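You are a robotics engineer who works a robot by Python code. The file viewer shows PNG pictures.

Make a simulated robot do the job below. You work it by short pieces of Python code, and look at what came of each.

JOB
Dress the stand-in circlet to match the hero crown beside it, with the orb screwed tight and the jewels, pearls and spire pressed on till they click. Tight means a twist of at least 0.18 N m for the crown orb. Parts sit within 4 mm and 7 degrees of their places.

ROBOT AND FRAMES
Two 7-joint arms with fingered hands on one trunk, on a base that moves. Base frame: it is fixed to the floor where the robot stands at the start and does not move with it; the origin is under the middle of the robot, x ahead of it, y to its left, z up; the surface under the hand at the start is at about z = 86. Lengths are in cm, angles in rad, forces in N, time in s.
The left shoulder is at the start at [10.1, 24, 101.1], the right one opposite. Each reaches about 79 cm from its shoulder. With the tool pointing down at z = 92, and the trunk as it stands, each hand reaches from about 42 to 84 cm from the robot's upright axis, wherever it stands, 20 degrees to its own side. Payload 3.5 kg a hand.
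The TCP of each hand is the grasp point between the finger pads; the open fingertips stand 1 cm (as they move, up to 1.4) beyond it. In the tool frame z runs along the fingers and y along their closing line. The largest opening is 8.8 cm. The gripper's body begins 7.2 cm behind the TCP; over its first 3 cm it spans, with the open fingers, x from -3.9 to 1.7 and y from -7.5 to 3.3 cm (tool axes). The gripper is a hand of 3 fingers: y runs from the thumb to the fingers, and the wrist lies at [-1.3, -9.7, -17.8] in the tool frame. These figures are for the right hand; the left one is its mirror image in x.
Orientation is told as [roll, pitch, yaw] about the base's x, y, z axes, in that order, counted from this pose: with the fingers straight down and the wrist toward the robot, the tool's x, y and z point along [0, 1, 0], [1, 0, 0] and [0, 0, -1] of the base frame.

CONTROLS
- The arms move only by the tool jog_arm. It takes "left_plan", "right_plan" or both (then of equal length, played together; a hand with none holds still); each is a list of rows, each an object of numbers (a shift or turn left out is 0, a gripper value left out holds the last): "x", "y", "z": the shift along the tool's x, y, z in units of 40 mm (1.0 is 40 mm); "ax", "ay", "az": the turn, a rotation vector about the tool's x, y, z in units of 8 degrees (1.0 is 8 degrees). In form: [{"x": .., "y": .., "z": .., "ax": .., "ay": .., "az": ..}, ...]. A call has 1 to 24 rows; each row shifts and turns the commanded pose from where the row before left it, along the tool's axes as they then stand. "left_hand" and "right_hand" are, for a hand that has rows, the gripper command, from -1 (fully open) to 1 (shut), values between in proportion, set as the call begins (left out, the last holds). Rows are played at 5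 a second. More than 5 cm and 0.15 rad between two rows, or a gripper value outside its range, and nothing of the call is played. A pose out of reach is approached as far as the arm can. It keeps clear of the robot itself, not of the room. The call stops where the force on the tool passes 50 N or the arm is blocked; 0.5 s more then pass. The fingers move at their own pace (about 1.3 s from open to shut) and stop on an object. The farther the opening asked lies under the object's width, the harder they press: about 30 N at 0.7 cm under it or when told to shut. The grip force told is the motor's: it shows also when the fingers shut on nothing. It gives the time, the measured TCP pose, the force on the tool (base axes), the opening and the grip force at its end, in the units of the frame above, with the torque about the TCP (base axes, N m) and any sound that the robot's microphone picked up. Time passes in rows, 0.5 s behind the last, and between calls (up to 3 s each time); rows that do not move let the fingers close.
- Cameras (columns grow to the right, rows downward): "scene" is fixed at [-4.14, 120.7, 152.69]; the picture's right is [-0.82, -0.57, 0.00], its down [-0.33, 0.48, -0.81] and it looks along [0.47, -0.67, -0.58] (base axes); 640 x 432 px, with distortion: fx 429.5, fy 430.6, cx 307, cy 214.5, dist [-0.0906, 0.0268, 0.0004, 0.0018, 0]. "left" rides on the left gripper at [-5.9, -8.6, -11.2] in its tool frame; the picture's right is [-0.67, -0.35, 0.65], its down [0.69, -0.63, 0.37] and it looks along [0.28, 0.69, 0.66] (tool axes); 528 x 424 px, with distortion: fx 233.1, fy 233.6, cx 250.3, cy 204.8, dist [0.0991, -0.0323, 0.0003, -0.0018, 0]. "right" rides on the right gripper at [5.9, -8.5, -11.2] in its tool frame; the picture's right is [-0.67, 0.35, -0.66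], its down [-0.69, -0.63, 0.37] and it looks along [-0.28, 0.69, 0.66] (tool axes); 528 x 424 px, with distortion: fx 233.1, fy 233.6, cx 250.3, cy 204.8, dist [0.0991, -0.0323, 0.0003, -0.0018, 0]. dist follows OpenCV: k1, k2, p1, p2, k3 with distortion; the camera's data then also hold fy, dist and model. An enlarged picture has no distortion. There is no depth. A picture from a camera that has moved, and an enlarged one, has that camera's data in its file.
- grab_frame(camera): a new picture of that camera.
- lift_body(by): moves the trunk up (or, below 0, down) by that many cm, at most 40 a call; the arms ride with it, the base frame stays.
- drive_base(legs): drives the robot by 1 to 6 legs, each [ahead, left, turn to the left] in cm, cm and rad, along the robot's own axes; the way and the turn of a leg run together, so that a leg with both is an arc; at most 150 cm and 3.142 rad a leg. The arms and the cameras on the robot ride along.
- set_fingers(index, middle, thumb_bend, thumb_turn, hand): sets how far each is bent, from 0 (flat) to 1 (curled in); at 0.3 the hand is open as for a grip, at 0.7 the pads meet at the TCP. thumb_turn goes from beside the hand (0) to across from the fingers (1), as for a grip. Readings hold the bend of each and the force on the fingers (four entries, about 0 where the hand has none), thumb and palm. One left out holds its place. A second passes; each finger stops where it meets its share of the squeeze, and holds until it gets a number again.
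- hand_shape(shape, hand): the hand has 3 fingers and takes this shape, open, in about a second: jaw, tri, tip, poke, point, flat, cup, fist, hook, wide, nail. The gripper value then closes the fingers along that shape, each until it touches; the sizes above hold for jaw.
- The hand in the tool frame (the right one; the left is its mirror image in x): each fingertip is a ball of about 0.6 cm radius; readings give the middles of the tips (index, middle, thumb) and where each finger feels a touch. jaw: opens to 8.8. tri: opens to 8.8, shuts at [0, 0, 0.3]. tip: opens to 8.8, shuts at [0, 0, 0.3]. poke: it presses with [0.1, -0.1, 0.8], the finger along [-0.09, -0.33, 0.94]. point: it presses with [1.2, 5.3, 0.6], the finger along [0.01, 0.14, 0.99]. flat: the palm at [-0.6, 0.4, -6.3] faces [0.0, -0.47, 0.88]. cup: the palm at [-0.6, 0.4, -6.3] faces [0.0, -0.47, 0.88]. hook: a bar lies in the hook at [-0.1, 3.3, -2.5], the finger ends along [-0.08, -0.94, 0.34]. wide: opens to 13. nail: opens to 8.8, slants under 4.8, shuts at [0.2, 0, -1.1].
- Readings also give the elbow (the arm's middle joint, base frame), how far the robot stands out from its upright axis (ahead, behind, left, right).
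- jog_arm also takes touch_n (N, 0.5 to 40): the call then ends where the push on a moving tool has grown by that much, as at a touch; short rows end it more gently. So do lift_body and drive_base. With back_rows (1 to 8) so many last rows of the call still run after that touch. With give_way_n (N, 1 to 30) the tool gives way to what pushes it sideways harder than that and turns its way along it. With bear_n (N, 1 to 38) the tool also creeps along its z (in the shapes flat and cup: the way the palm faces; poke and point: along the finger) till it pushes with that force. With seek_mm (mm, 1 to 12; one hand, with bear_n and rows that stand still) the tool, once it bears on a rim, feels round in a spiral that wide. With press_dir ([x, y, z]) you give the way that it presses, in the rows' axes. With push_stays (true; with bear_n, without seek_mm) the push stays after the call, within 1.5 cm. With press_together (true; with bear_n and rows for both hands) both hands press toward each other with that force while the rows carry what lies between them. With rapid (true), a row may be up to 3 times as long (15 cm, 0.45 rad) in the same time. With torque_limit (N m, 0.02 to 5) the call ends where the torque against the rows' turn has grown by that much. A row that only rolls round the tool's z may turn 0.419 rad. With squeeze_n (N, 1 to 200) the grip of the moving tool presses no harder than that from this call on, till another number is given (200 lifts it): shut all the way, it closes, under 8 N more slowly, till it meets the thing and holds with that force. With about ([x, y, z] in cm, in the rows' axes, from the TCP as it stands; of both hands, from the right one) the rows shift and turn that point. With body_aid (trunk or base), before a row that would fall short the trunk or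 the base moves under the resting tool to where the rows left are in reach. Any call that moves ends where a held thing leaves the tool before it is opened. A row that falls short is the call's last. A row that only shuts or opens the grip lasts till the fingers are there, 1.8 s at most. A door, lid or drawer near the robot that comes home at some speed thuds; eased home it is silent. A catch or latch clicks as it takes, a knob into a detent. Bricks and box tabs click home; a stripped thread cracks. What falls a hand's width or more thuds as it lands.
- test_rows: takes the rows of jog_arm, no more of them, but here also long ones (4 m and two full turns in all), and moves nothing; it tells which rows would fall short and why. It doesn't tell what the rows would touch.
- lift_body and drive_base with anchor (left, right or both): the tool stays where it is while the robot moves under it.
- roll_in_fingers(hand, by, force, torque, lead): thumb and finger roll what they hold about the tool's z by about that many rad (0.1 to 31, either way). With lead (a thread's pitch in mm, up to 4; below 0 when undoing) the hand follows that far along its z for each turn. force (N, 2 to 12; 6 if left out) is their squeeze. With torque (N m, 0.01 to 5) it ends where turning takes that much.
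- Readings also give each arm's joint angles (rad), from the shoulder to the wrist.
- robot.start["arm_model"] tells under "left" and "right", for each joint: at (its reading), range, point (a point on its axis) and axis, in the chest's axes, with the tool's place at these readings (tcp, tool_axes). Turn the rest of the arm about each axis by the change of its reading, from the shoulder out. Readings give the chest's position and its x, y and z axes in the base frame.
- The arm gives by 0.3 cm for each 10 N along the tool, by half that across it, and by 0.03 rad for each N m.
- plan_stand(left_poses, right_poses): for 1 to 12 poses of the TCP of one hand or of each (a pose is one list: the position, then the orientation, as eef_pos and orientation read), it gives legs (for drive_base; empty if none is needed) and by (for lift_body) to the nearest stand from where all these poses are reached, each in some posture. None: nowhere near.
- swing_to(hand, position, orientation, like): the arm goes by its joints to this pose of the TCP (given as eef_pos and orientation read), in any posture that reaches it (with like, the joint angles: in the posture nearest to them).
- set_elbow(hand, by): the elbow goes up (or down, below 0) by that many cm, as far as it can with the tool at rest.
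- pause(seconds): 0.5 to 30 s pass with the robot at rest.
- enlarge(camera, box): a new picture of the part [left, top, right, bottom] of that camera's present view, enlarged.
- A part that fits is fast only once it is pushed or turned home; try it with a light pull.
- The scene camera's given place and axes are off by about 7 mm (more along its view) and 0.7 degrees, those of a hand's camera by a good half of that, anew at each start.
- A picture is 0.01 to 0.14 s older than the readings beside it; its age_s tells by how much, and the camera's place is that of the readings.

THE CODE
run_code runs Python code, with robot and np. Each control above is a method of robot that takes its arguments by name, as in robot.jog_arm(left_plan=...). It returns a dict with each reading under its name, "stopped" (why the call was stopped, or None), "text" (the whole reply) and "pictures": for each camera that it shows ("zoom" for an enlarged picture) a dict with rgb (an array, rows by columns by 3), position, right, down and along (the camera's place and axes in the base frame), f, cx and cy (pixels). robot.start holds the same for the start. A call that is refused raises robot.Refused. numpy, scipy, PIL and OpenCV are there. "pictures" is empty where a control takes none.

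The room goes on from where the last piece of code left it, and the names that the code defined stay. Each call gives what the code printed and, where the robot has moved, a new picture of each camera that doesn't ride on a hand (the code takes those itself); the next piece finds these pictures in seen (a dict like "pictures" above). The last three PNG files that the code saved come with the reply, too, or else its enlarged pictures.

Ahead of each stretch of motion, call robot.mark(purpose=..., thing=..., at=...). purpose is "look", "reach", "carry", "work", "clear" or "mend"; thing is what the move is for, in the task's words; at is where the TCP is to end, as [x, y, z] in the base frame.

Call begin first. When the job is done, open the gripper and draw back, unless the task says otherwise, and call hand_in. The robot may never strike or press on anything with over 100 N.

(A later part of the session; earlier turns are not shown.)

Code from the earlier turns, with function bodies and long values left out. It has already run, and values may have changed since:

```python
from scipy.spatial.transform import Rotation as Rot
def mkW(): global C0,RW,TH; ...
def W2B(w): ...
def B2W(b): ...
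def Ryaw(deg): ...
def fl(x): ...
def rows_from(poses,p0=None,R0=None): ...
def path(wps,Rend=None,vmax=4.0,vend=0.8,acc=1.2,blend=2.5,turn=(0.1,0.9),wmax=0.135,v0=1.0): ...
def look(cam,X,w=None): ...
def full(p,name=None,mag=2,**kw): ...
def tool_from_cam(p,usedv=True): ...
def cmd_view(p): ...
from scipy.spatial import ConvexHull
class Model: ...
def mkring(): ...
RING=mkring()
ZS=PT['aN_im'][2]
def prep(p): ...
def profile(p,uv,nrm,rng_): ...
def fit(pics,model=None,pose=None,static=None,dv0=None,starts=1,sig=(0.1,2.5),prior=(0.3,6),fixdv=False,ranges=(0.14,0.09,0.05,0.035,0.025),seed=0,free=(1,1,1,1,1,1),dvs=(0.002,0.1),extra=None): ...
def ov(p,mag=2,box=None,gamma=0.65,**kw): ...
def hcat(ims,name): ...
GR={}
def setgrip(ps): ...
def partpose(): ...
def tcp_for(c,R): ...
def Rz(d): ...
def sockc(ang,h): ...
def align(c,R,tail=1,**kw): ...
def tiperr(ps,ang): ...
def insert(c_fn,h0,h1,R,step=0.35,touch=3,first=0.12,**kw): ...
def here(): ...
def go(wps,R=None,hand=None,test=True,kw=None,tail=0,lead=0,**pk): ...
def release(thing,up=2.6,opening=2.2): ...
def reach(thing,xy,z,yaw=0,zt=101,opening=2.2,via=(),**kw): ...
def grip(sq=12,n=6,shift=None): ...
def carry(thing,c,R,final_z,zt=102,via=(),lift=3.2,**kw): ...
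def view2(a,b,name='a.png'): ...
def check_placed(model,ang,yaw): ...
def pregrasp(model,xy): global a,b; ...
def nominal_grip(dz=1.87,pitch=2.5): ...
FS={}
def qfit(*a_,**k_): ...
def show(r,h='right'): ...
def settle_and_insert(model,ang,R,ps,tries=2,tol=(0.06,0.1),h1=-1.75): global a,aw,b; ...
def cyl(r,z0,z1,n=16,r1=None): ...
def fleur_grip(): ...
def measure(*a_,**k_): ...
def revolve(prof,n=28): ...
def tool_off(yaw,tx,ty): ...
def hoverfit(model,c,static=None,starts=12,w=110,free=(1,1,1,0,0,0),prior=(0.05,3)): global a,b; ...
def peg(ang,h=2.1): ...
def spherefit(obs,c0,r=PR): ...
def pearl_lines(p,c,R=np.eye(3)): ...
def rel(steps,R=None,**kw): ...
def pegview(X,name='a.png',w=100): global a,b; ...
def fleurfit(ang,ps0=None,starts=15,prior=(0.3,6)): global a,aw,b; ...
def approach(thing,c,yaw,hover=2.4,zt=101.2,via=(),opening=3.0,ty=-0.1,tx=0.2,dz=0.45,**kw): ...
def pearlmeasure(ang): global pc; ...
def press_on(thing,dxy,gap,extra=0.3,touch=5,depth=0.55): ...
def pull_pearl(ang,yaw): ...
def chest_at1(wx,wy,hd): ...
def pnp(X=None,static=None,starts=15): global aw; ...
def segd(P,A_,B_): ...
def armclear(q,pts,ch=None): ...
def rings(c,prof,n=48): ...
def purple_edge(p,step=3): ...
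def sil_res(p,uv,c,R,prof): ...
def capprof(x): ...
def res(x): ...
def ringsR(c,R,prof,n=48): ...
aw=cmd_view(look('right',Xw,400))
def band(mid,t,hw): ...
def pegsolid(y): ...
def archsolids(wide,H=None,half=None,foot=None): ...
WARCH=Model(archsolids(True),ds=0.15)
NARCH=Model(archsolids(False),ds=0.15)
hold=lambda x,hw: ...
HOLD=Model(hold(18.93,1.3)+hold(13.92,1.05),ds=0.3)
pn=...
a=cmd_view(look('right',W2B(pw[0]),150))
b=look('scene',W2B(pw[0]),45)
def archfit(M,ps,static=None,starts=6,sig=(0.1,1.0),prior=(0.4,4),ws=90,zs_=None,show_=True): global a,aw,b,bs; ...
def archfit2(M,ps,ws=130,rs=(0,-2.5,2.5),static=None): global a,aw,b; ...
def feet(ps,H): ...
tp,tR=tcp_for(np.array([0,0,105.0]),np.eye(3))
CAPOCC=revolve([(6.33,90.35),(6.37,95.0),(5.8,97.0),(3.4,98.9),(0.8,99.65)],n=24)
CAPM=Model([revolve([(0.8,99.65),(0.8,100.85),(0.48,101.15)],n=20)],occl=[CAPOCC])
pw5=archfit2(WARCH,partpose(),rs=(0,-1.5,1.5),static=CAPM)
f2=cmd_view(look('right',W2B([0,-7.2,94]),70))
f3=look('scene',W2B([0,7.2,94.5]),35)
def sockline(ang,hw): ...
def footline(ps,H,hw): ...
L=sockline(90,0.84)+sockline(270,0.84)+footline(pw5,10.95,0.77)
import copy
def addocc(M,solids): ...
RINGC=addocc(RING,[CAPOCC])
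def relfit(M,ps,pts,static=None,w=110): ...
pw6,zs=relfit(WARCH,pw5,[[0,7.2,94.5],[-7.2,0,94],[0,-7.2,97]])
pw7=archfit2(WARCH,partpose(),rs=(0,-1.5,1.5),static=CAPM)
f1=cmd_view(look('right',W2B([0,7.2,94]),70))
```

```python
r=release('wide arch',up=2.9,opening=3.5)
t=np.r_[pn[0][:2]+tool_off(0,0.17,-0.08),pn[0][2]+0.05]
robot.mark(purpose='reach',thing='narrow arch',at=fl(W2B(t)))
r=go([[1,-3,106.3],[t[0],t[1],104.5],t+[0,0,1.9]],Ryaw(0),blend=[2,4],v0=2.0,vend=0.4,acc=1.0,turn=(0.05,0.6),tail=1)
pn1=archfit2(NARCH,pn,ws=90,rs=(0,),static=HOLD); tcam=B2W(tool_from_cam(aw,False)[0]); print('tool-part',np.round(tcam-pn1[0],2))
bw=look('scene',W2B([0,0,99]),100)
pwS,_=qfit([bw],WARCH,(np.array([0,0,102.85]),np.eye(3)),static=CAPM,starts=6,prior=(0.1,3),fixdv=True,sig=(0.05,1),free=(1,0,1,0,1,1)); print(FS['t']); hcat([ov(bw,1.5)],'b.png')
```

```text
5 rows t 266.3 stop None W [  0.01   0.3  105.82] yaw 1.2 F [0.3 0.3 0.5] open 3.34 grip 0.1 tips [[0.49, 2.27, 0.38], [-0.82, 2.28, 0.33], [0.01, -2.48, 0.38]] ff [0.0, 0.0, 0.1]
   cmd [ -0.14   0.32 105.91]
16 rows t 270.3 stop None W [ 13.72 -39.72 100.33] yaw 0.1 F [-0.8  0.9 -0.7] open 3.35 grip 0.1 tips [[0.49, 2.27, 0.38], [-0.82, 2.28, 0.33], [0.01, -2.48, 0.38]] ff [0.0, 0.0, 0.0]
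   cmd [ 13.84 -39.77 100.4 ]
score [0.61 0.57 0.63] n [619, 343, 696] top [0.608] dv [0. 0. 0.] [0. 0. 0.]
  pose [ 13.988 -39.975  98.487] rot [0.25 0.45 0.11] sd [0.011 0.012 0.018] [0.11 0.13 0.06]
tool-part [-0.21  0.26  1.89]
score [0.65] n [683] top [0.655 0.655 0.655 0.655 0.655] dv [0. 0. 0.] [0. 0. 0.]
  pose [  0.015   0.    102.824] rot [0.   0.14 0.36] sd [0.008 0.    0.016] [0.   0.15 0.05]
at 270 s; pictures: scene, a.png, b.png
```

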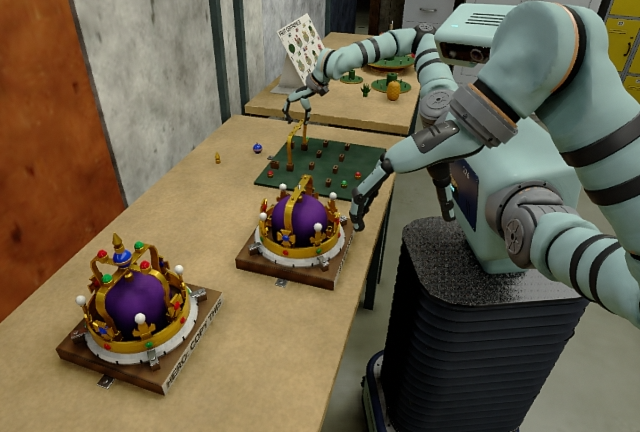

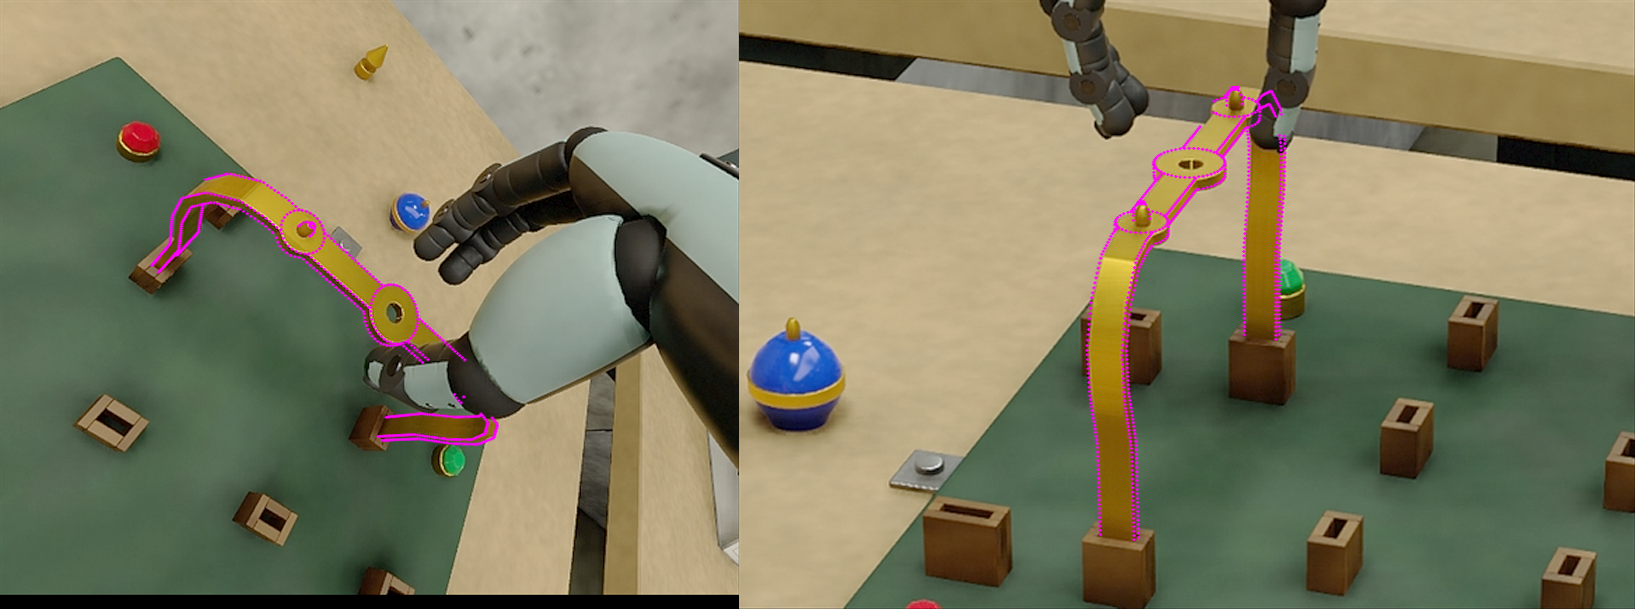

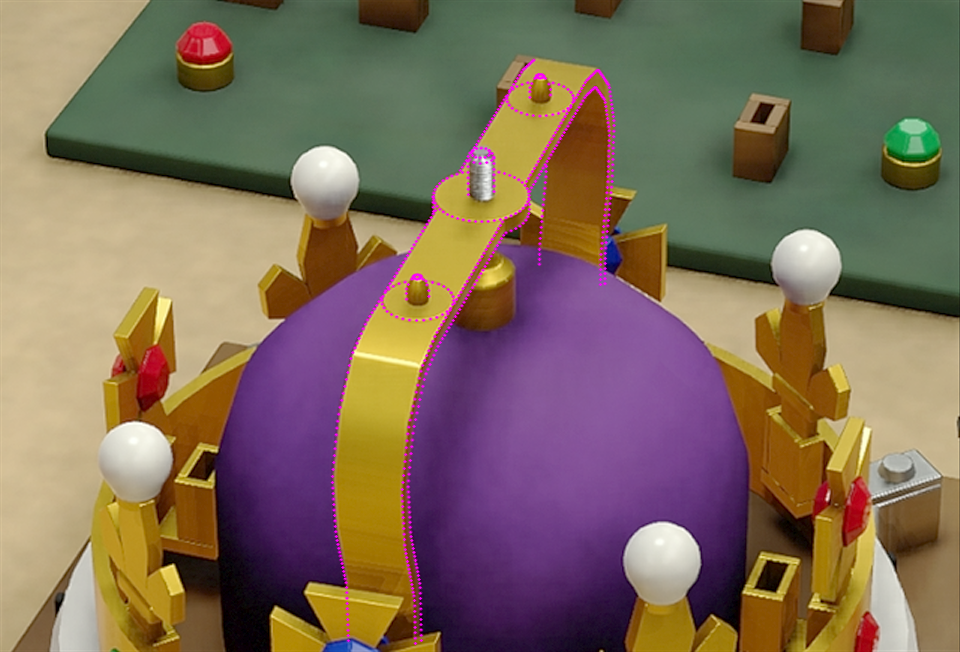

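```python
d=np.array([-0.1,0.17,0.06])-(tcam-pn1[0])*[0.75,0.75,1]+np.array([-0.1,0.17,0])*-0.25; print(d)
h=here()
r=go([h+[d[0],d[1],-0.7],h+d],v0=0.5,vend=0.3,acc=0.5,blend=0.6,kw={'touch_n':4})
r=grip(8,7)
pn2=archfit2(NARCH,pn1,ws=90,rs=(0,),static=HOLD); setgrip(pn2); print(GR['p'])
full(a,'b.png',1.4,step=0)
```

```text
[ 0.08507738 -0.06675047 -1.83426878]
3 rows t 271.6 stop None W [ 14.1  -39.74  98.41] yaw 0.1 F [ 0.7 -0.1 -0.4] open 3.35 grip 0.0 tips [[0.49, 2.27, 0.38], [-0.82, 2.28, 0.33], [0.01, -2.48, 0.38]] ff [0.0, 0.0, 0.1]
   cmd [ 13.92 -39.84  98.57]
7 rows t 273.7 stop None W [ 13.97 -39.69  98.38] yaw 0.1 F [0.1 0.4 0.3] open 1.25 grip 8.4 tips [[0.55, 1.16, 0.46], [-0.98, 1.24, 0.33], [0.14, -1.45, 0.26]] ff [5.0, 2.9, 7.5]
   cmd [ 13.92 -39.84  98.57]
score [0.64 0.62 0.62] n [605, 300, 632] top [0.629] dv [0. 0. 0.] [0. 0. 0.]
  pose [ 14.088 -40.142  98.389] rot [-0.2   0.78 -0.1 ] sd [0.011 0.011 0.015] [0.1  0.13 0.05]
[-0.30631955  0.16500593  0.17667926]
at 274 s; pictures: scene, a.png, b.png
```

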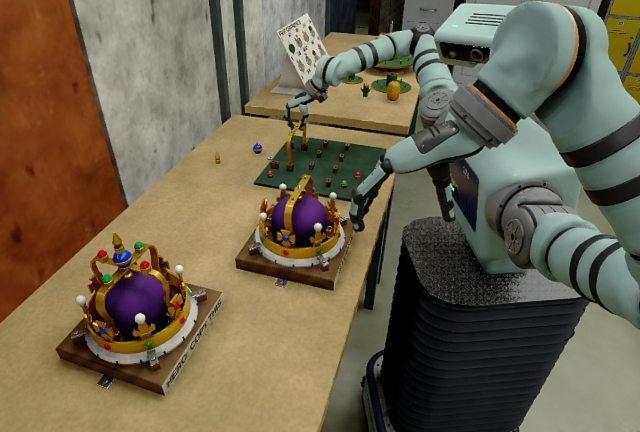

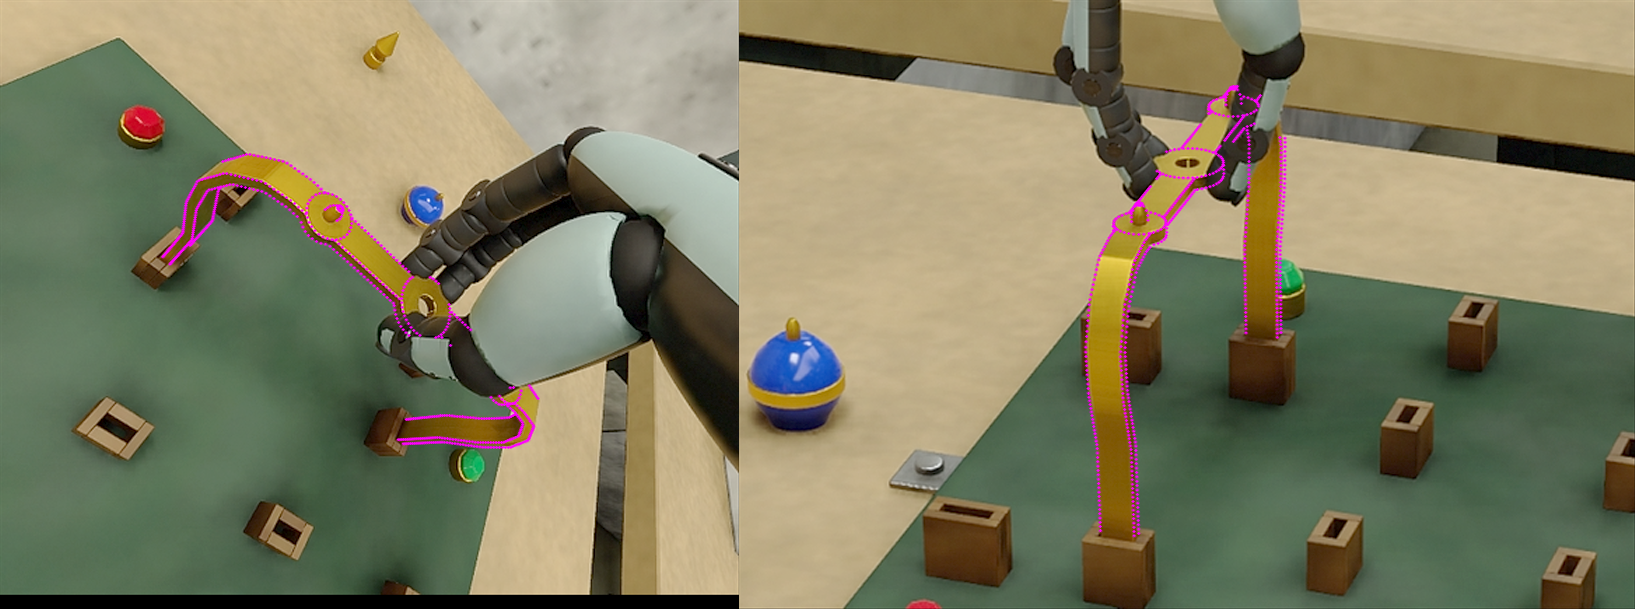

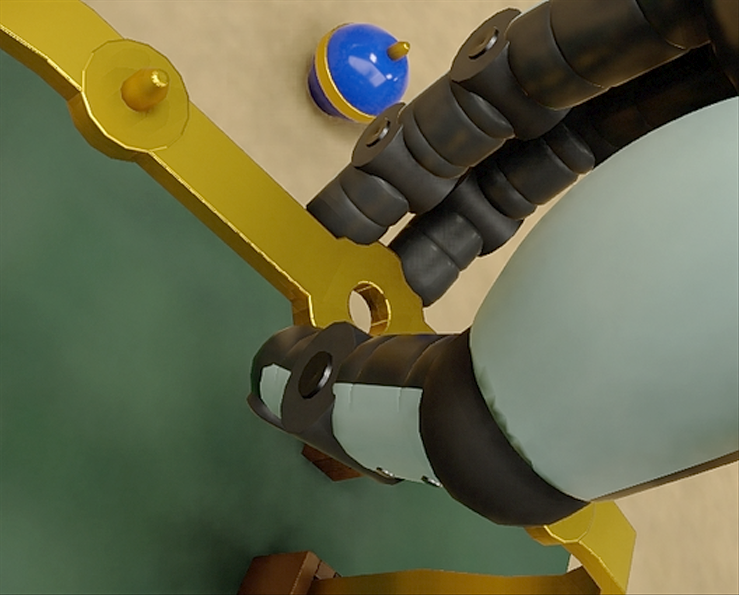

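```python
tp,tR=tcp_for(np.array([0,0,110.6]),Rz(90)); h=here()
robot.mark(purpose='carry',thing='narrow arch',at=fl(W2B([tp[0],tp[1],103.8])))
r=go([h+[0,0,2.9]],v0=0.3,vend=1.2,acc=0.4,kw={'touch_n':5})
assert not r['stopped']
pn3=archfit2(NARCH,partpose(),ws=90,static=HOLD); setgrip(pn3); print(GR['p'])
tp,tR=tcp_for(np.array([0,0,110.6]),Rz(90)); h=here()
W_=[[h[0],h[1],112.8],[tp[0],-20,112.8],[tp[0],tp[1],112.8],tp]; PK=dict(v0=1.2,vend=0.4,acc=0.6,vmax=2.8,blend=[6,8,1.5],turn=(0.1,0.72),wmax=0.11)
poses=path(W_,tR,**PK); print(len(poses))
for p_,R_ in poses[::2]:
    c=B2W(p_+R_@GR['p']); Rp=RW.T@R_@GR['R']; print(np.round(c,1),np.round([c+Rp@[0,s*7.2,-11.35] for s in(1,-1)],1).tolist())
print(robot.test_rows(right_plan=rows_from(poses[1::2]))['text'])
```

```text
4 rows t 275.3 stop None W [ 14.1  -40.04 101.25] yaw 0.1 F [-0.9 -0.2 -2.3] open 1.19 grip 8.6 tips [[0.55, 1.18, 0.36], [-0.92, 1.39, 0.27], [-0.08, -1.35, 0.38]] ff [3.9, 3.5, 6.9]
   cmd [ 13.92 -39.84 101.47]
score [0.37 0.31 0.37] n [730, 307, 671] top [0.351] dv [0. 0. 0.] [0. 0. 0.]
  pose [ 13.843 -40.107 101.423] rot [-2.55  0.09 -0.2 ] sd [0.016 0.02  0.023] [0.13 0.14 0.07]
[-0.2716853  -0.07999913  0.04346661]
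26
[ 13.8 -40.1 102.9] [[13.8, -33.4, 91.3], [13.8, -47.8, 91.9]]
[ 13.8 -40.1 107.7] [[13.7, -33.4, 96.0], [14.0, -47.8, 96.6]]
[ 12.3 -37.9 112.1] [[10.8, -31.4, 100.5], [14.0, -45.4, 101.0]]
[  9.9 -34.4 112.8] [[6.8, -28.2, 101.2], [13.0, -41.2, 101.6]]
[  7.6 -31.1 112.8] [[3.2, -25.7, 101.2], [12.1, -37.0, 101.6]]
[  5.3 -27.8 112.8] [[-0.1, -23.5, 101.3], [11.0, -32.7, 101.5]]
[  3.2 -24.5 112.7] [[-3.2, -21.3, 101.3], [9.6, -27.9, 101.5]]
[  1.4 -20.4 112.7] [[-5.6, -18.7, 101.4], [8.4, -22.3, 101.4]]
[  0.2 -15.2 112.7] [[-7.0, -14.9, 101.4], [7.4, -15.6, 101.4]]
[ -0.   -9.7 112.7] [[-7.2, -9.7, 101.4], [7.2, -9.7, 101.4]]
[ -0.   -4.7 112.7] [[-7.2, -4.7, 101.4], [7.2, -4.7, 101.4]]
[ -0.   -1.1 112.7] [[-7.2, -1.1, 101.4], [7.2, -1.1, 101.4]]
[  0.    0.  111.1] [[-7.2, 0.0, 99.8], [7.2, -0.0, 99.8]]
every row is in reach
right fingertips at the last pose, as now bent (base frame): [[41.5, 57.4, 110.2], [42.9, 58.2, 110.2], [42.9, 55.2, 110.3]]
at 275 s; pictures: scene, a.png
```

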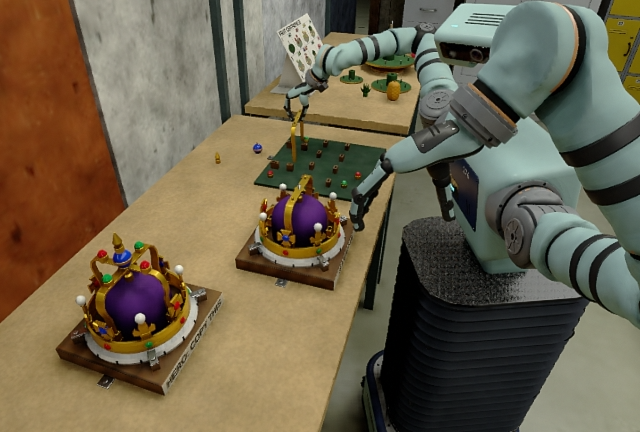

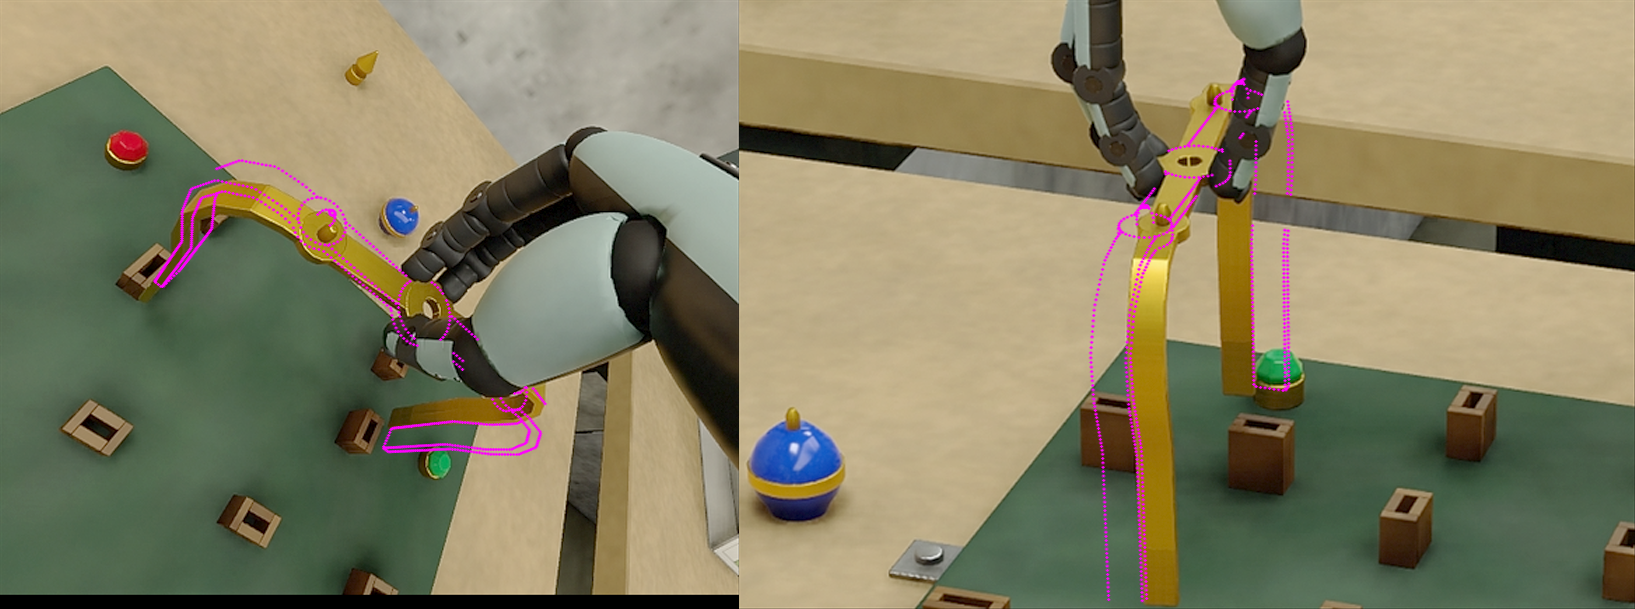

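```python
def archfit3(M,ps,ws=130,cands=((0,0,0),),static=None,new=True):
    global a,b,aw
    c,R=ps
    if new:
        X=W2B(c+R@[0,0,-4]); aw=cmd_view(look('right',X,420)); a=cmd_view(look('right',W2B(c),170)); b=look('scene',W2B(c+R@[0,0,-5]),ws)
    best=[]
    for e in cands:
        p,_=qfit([aw,a,b],M,(c,R@Rot.from_euler('xyz',e,degrees=True).as_matrix()),static=static,starts=3,prior=(0.4,8),fixdv=True,sig=(0.1,1.2),ranges=(0.3,0.2,0.14,0.09,0.05,0.035,0.025)); best.append((FS['s'].mean(),p))
        if best[-1][0]>0.6: break
    p,_=qfit([aw,a,b],M,max(best,key=lambda x:x[0])[1],static=static,prior=(0.4,6),fixdv=True); print(FS['t'].strip())
    hcat([ov(aw,1.4),ov(b,1.4)],'a.png'); return p
pn3=archfit3(NARCH,(pn3[0],np.eye(3)),cands=[(rx,0,rz) for rz in(9,6,12) for rx in(0,-2.5,2.5)],static=HOLD,new=False); setgrip(pn3); print(GR['p'])
bz=look('scene',W2B(pn3[0]),30)
hcat([full(a,None,1.4,step=0),full(bz,None,1.4,step=0)],'b.png')
```

```text
score [0.64 0.64 0.62] n [673, 404, 726] top [0.632] dv [0. 0. 0.] [0. 0. 0.]
  pose [ 14.093 -40.375 101.355] rot [-0.53  1.64  8.63] sd [0.009 0.01  0.013] [0.07 0.08 0.04]
[-0.53961211  0.17021486  0.11092011]
at 275 s; pictures: a.png, b.png
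```

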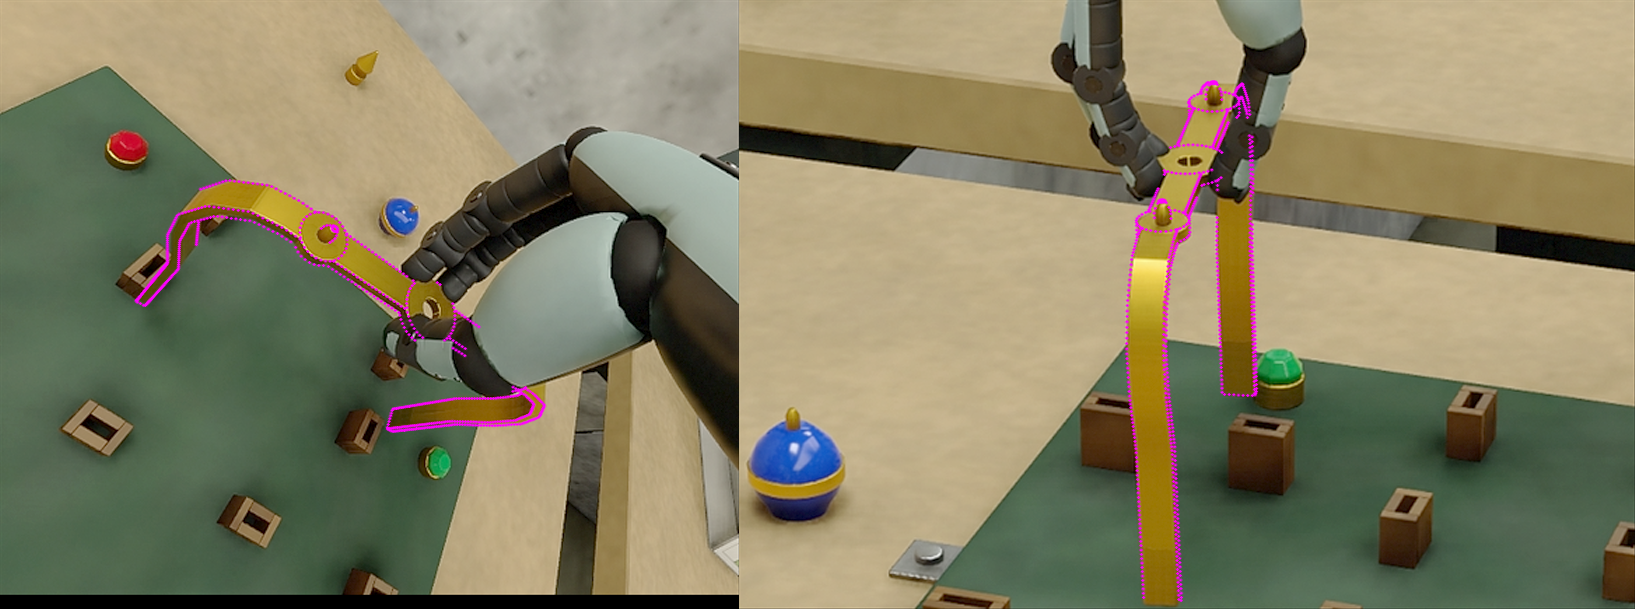

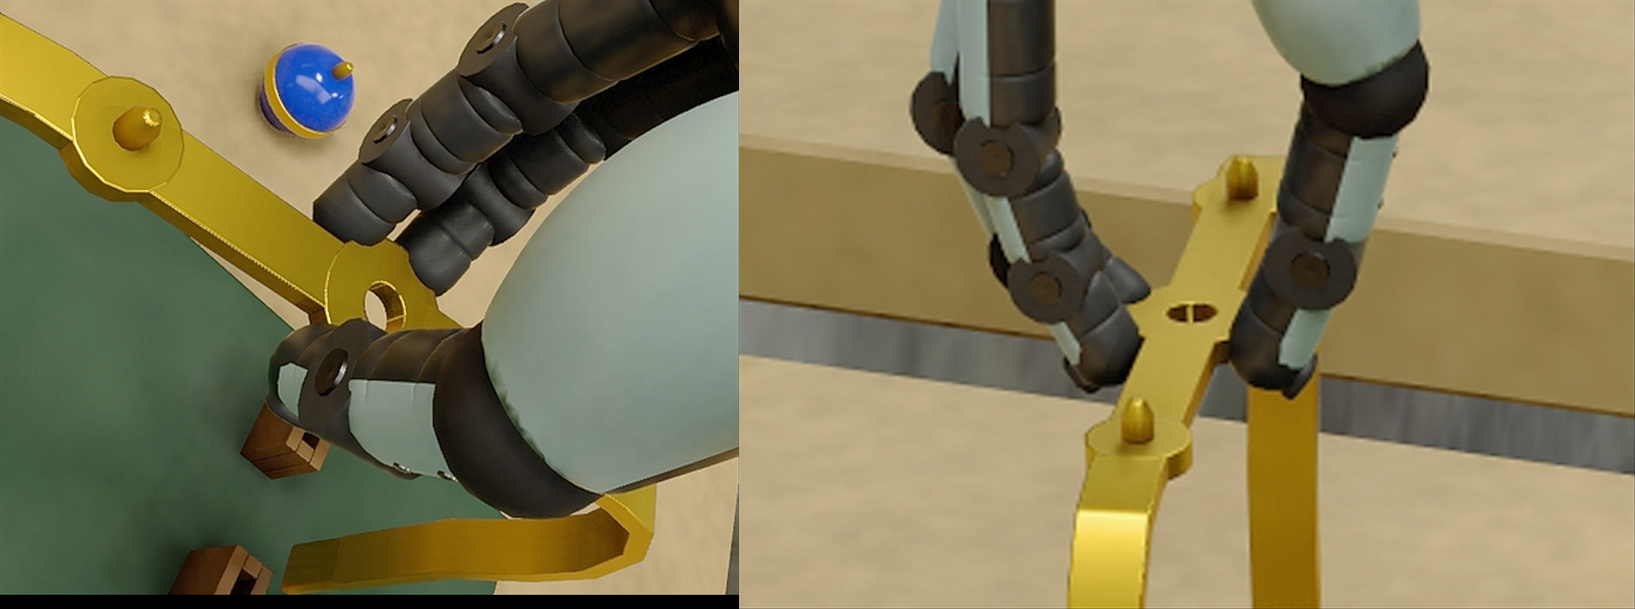

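```python
h=here()
r=go([h+[0,0,5.5]],v0=1.0,vend=1.5,acc=0.6,kw={'squeeze_n':7})
pn4=archfit3(NARCH,partpose(),ws=100,cands=[(0,0,0),(0,0,3),(2.5,0,0),(-2.5,0,0),(0,0,6),(0,0,-3),(0,0,10)]); setgrip(pn4); print(GR['p'])
```

```text
4 rows t 276.5 stop None W [ 14.07 -40.05 106.98] yaw 0.1 F [ 0.5  0.3 -1.4] open 1.19 grip 6.9 tips [[0.55, 1.18, 0.36], [-0.92, 1.39, 0.27], [-0.08, -1.35, 0.38]] ff [3.9, 3.3, 6.9]
   cmd [ 13.92 -39.84 106.97]
score [0.68 0.64 0.66] n [647, 422, 713] top [0.661] dv [0. 0. 0.] [0. 0. 0.]
  pose [ 14.071 -40.468 106.841] rot [1.   0.55 8.6 ] sd [0.009 0.01  0.013] [0.07 0.08 0.04]
[-0.63275427  0.1481187   0.1247131 ]
at 277 s; pictures: scene, a.png
```

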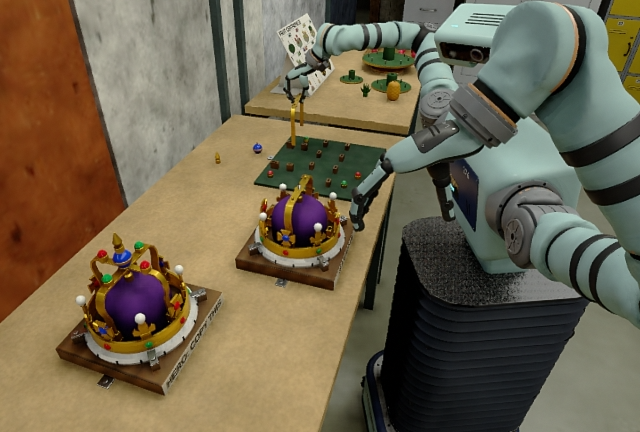

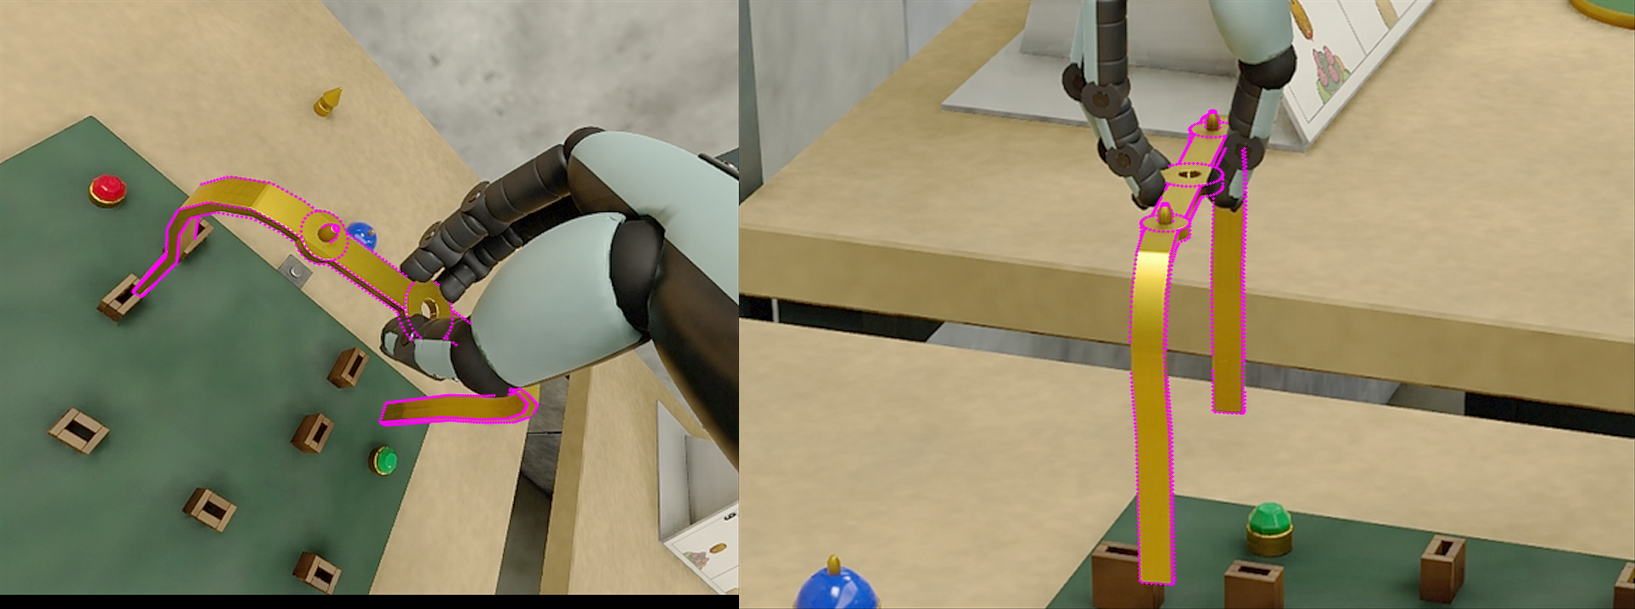

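```python
tp,tR=tcp_for(np.array([0,0,110.8]),Rz(90)); h=here()
W_=[[h[0],h[1],112.9],[tp[0]-0.3,-20,112.9],[tp[0],tp[1],112.9],tp]; PK=dict(v0=1.4,vend=0.35,acc=0.5,vmax=2.8,blend=[5,8,1.5],turn=(0.03,0.68),wmax=0.11)
r=go(W_,tR,tail=1,**PK)
pn5=archfit3(NARCH,partpose(),ws=130,cands=[(0,0,0),(2.5,0,0),(-2.5,0,0),(0,0,3),(0,0,-3),(0,0,6),(5,0,0),(-5,0,0),(0,0,10)]); setgrip(pn5); print(GR['p']); feet(pn5,11.35)
```

```text
12 rows t 279.5 stop None W [  0.88 -21.61 112.81] yaw 66.3 F [-0.1 -0.1 -1.5] open 1.14 grip 7.0 tips [[0.52, 1.1, 0.35], [-0.92, 1.39, 0.27], [0.1, -1.26, 0.24]] ff [3.8, 3.3, 6.4]
   cmd [  1.   -21.52 112.9 ]
13 rows t 282.3 stop None W [ -0.46  -0.09 110.91] yaw 81.4 F [ 0.9  0.6 -2.2] open 1.18 grip 7.2 tips [[0.54, 0.99, 0.28], [-0.92, 1.39, 0.27], [-0.07, -1.33, 0.27]] ff [2.9, 3.9, 6.4]
   cmd [ -0.65  -0.05 110.91]
score [0.67 0.66 0.64] n [673, 443, 801] top [0.657] dv [0. 0. 0.] [0. 0. 0.]
  pose [  0.073   0.021 110.767] rot [ 2.43 -1.42 89.76] sd [0.007 0.006 0.007] [0.09 0.06 0.06]
[-0.70168613  0.17923169  0.15909537]
feet [[-7.6, 0.33, 99.74], [6.79, 0.28, 99.13]]
at 282 s; pictures: scene, a.png
```

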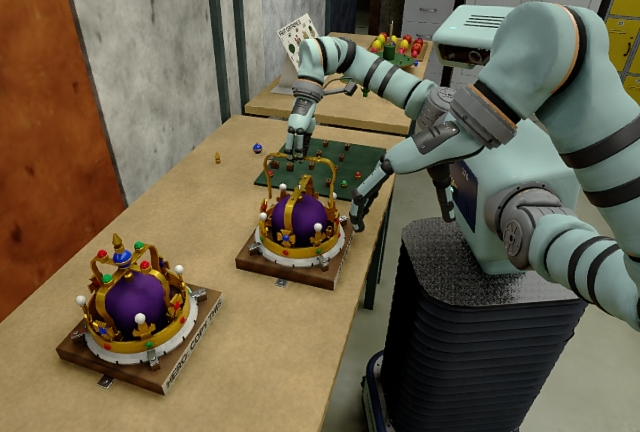

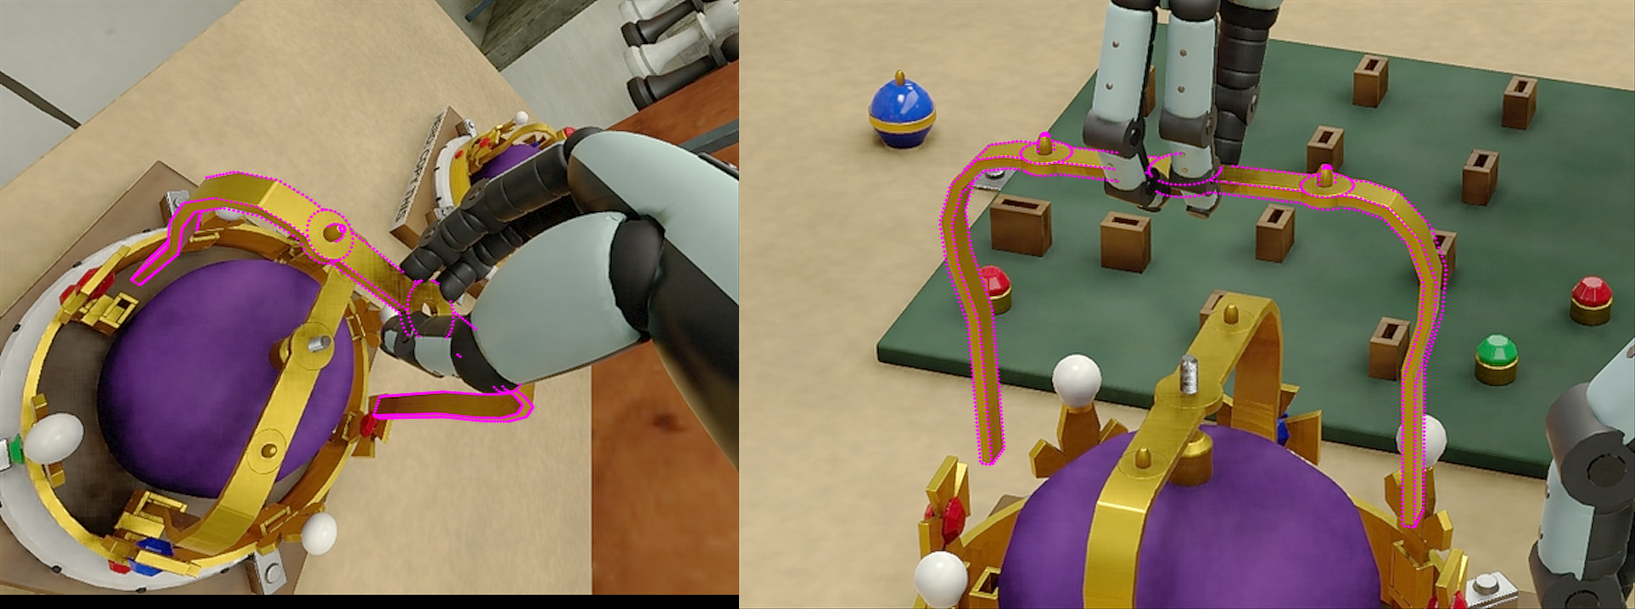

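```python
tp,tR=tcp_for(np.array([0,0,105.55]),Rz(90))
r=go([tp],tR,v0=0.5,vend=0.3,acc=0.35,turn=(0,0.4),wmax=0.025,tail=1,kw={'touch_n':2.5})
WOCC=[V+[0,0,102.82] for V in archsolids(True)]
pn6=archfit3(NARCH,partpose(),ws=130,cands=[(0,0,0),(2,0,0),(-2,0,0),(0,0,3),(0,0,-3),(0,0,6)],static=CAPM); feet(pn6,11.3)
RINGW=addocc(RINGC,WOCC)
pn7,zs=relfit(NARCH,pn6,[[-7.2,0,94.5],[0,-7.2,94],[7.2,0,97]],static=RINGW); feet(pn7,11.3); setgrip(pn7); print(GR['p'])
f3=look('scene',W2B([-7.2,0,94.3]),30); f4=look('scene',W2B([7.2,0,94.3]),30)
L=sockline(0,0.615)+sockline(180,0.615)+footline(pn7,11.3,0.53)
zs[0]['dv']=aw['dv']
hcat([full(p,None,1.0,step=0,lines=L) for p in (zs[0],f4,f3)],'b.png')
```

```text
8 rows t 285.2 stop None W [ -0.58  -0.07 105.49] yaw 81.4 F [ 1.7  0.2 -1.6] open 1.28 grip 7.2 tips [[0.54, 0.99, 0.28], [-0.92, 1.39, 0.27], [0.02, -1.32, 0.25]] ff [3.0, 3.5, 6.1]
   cmd [ -0.73  -0.07 105.67]
score [0.67 0.64 0.64] n [630, 411, 795] top [0.648] dv [0. 0. 0.] [0. 0. 0.]
  pose [ -0.059   0.017 105.582] rot [ 0.76  0.64 88.96] sd [0.008 0.006 0.007] [0.09 0.06 0.06]
feet [[-7.41, 0.03, 94.38], [6.99, -0.24, 94.19]]
score [0.67 0.56 0.56 0.6 ] n [646, 184, 179, 100] top [0.612 0.612 0.612 0.611 0.611] dv [-0.0009  0.0001 -0.    ] [ 0.04 -0.11 -0.15]
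score [0.59 0.67 0.5  0.59 0.47 0.56 0.56 0.64 0.61 0.64] n [624, 652, 416, 52, 170, 188, 179, 185, 98, 788] top [0.592 0.534 0.533] dv [ 0.0005 -0.0012 -0.0001] [-0.   -0.13 -0.18]
  pose [  0.003  -0.007 105.573] rot [ 0.97  1.15 88.63] sd [0.012 0.016 0.012] [0.11 0.08 0.07]
feet [[-7.39, -0.06, 94.4], [7.0, -0.4, 94.15]]
[-0.70667786  0.172565    0.13619579]
at 285 s; pictures: scene, a.png, b.png
```

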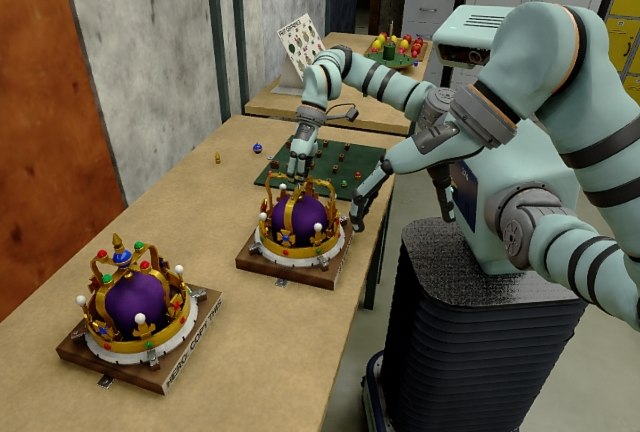

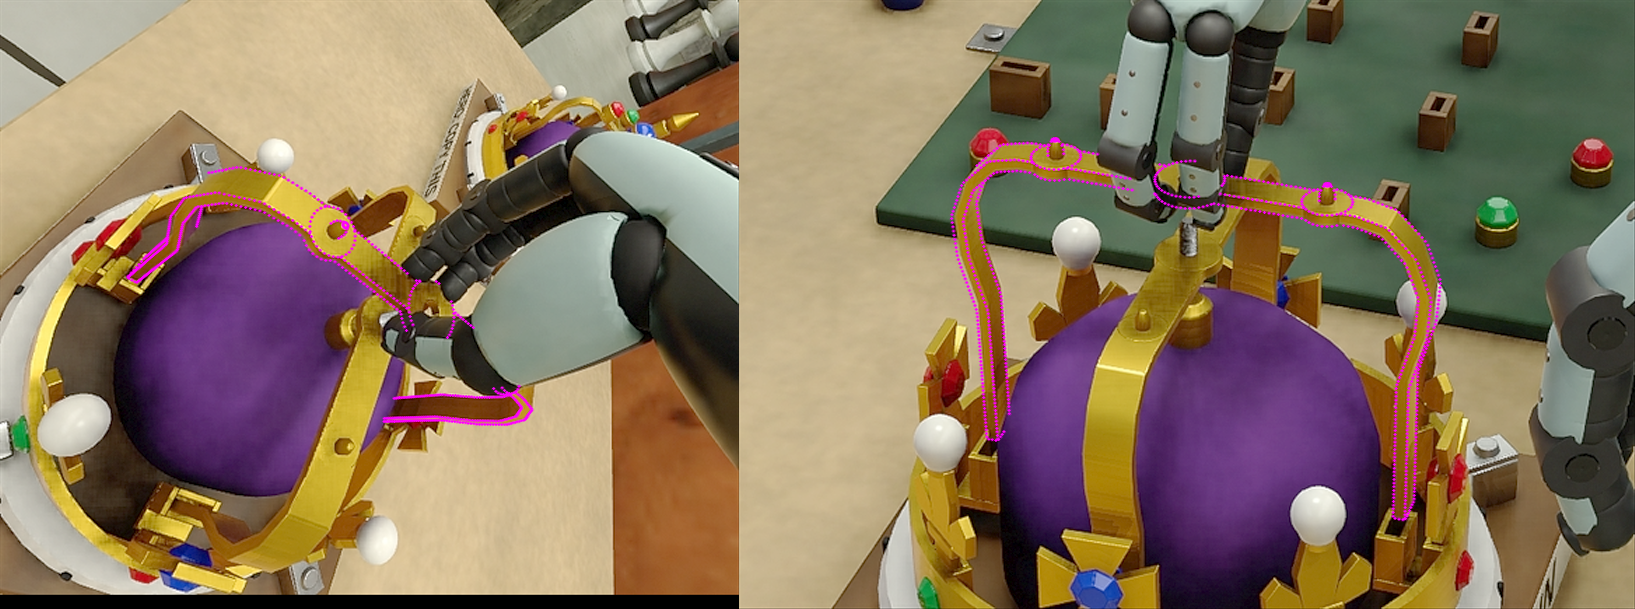

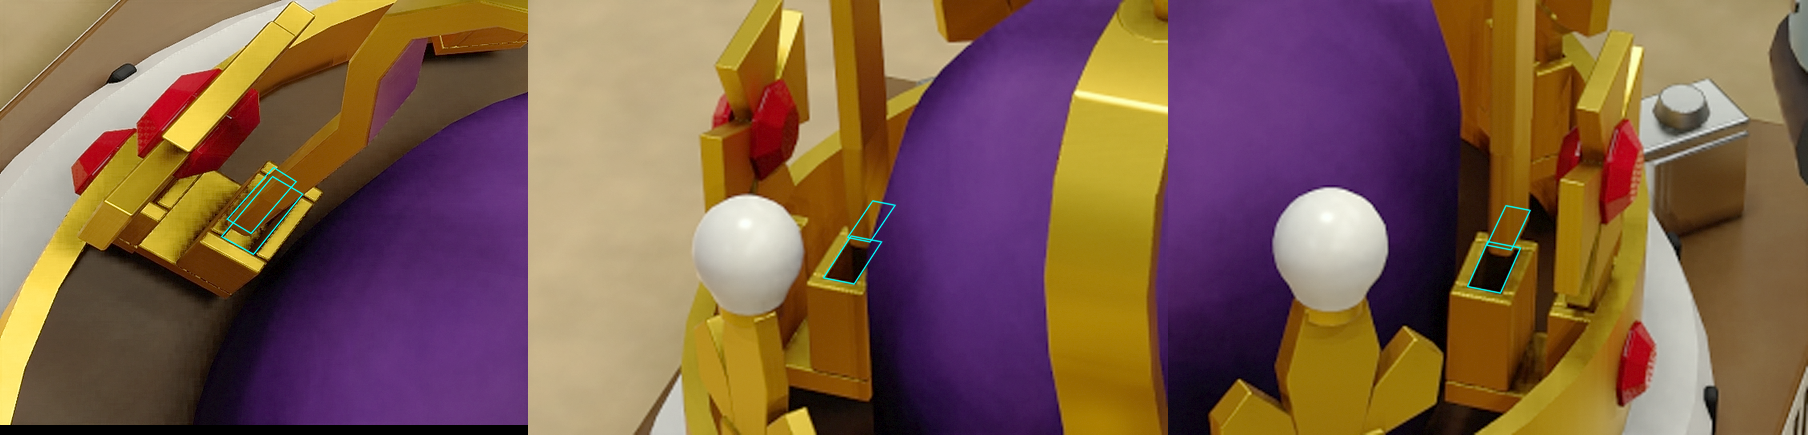

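```python
NARCH=Model(archsolids(False,H=11.35),ds=0.12); NARCH.solids=archsolids(False)
def relfit2(M,ps,pts,spts,static,w=110):
    global aw,a,b
    c,R=ps; aw=cmd_view(look('right',W2B(c+[0,0,-4]),420)); b=look('scene',W2B(c+[0,0,-5]),130)
    zs=[cmd_view(look('right',W2B(X),w)) for X in pts]; ss=[look('scene',W2B(X),45) for X in spts]
    _,dv=qfit([aw]+zs,static=addocc(static,[V@R.T+c for V in M.solids]),starts=15,sig=(0.08,0),ranges=(0.2,0.12,0.07,0.04)); print(FS['t'].strip())
    p,dv=qfit([aw]+zs+[b]+ss,M,ps,static=static,dv0=dv,fixdv=True,starts=6,prior=(0.4,6),sig=(0.07,0.7),ranges=(0.14,0.09,0.05,0.035,0.025)); print(FS['t'].strip())
    p,dv=qfit([aw]+zs+[b]+ss,M,p,static=static,dv0=dv,prior=(0.4,6),ranges=(0.04,0.03)); print(FS['t'].strip())
    return p,zs,ss
pn7,zs,ss=relfit2(NARCH,pn6,[[-7.2,0,95.5],[0,-7.2,94],[7.2,0,98],[-3,0,105]],[[7.2,0,96],[-7.2,0,96]],RINGW); feet(pn7,11.35)
hcat([ov(p,1.05) for p in (zs[0],zs[2],zs[3])],'a.png'); hcat([ov(p,1.3) for p in ss],'b.png')
print(aw.get('age_s'),b.get('age_s'))
```

```text
score [0.67 0.55 0.56 0.6  0.27] n [647, 181, 179, 100, 6] top [0.597 0.596 0.596 0.596 0.594] dv [-0.001   0.0002 -0.0001] [ 0.04 -0.11 -0.15]
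score [0.66 0.37 0.61 0.52 0.65 0.51 0.52] n [786, 235, 290, 210, 992, 159, 170] top [0.576 0.566 0.536 0.536 0.529] dv [-0.001   0.0002 -0.0001] [ 0.04 -0.11 -0.15]
  pose [ -0.046  -0.118 105.49 ] rot [ 0.64  0.68 89.07] sd [0.007 0.005 0.007] [0.07 0.05 0.04]
score [0.66 0.67 0.38 0.56 0.56 0.61 0.62 0.54 0.57 0.65 0.52 0.52] n [786, 653, 234, 179, 179, 292, 98, 210, 15, 991, 158, 170] top [0.588] dv [ 0.0001  0.0006 -0.0018] [ 0.03 -0.12 -0.14]
  pose [ -0.032  -0.127 105.488] rot [ 0.71  0.68 88.98] sd [0.01  0.015 0.011] [0.09 0.06 0.06]
feet [[-7.37, -0.13, 94.23], [7.02, -0.39, 94.05]]
0.093 0.1
at 285 s; pictures: a.png, b.png
```

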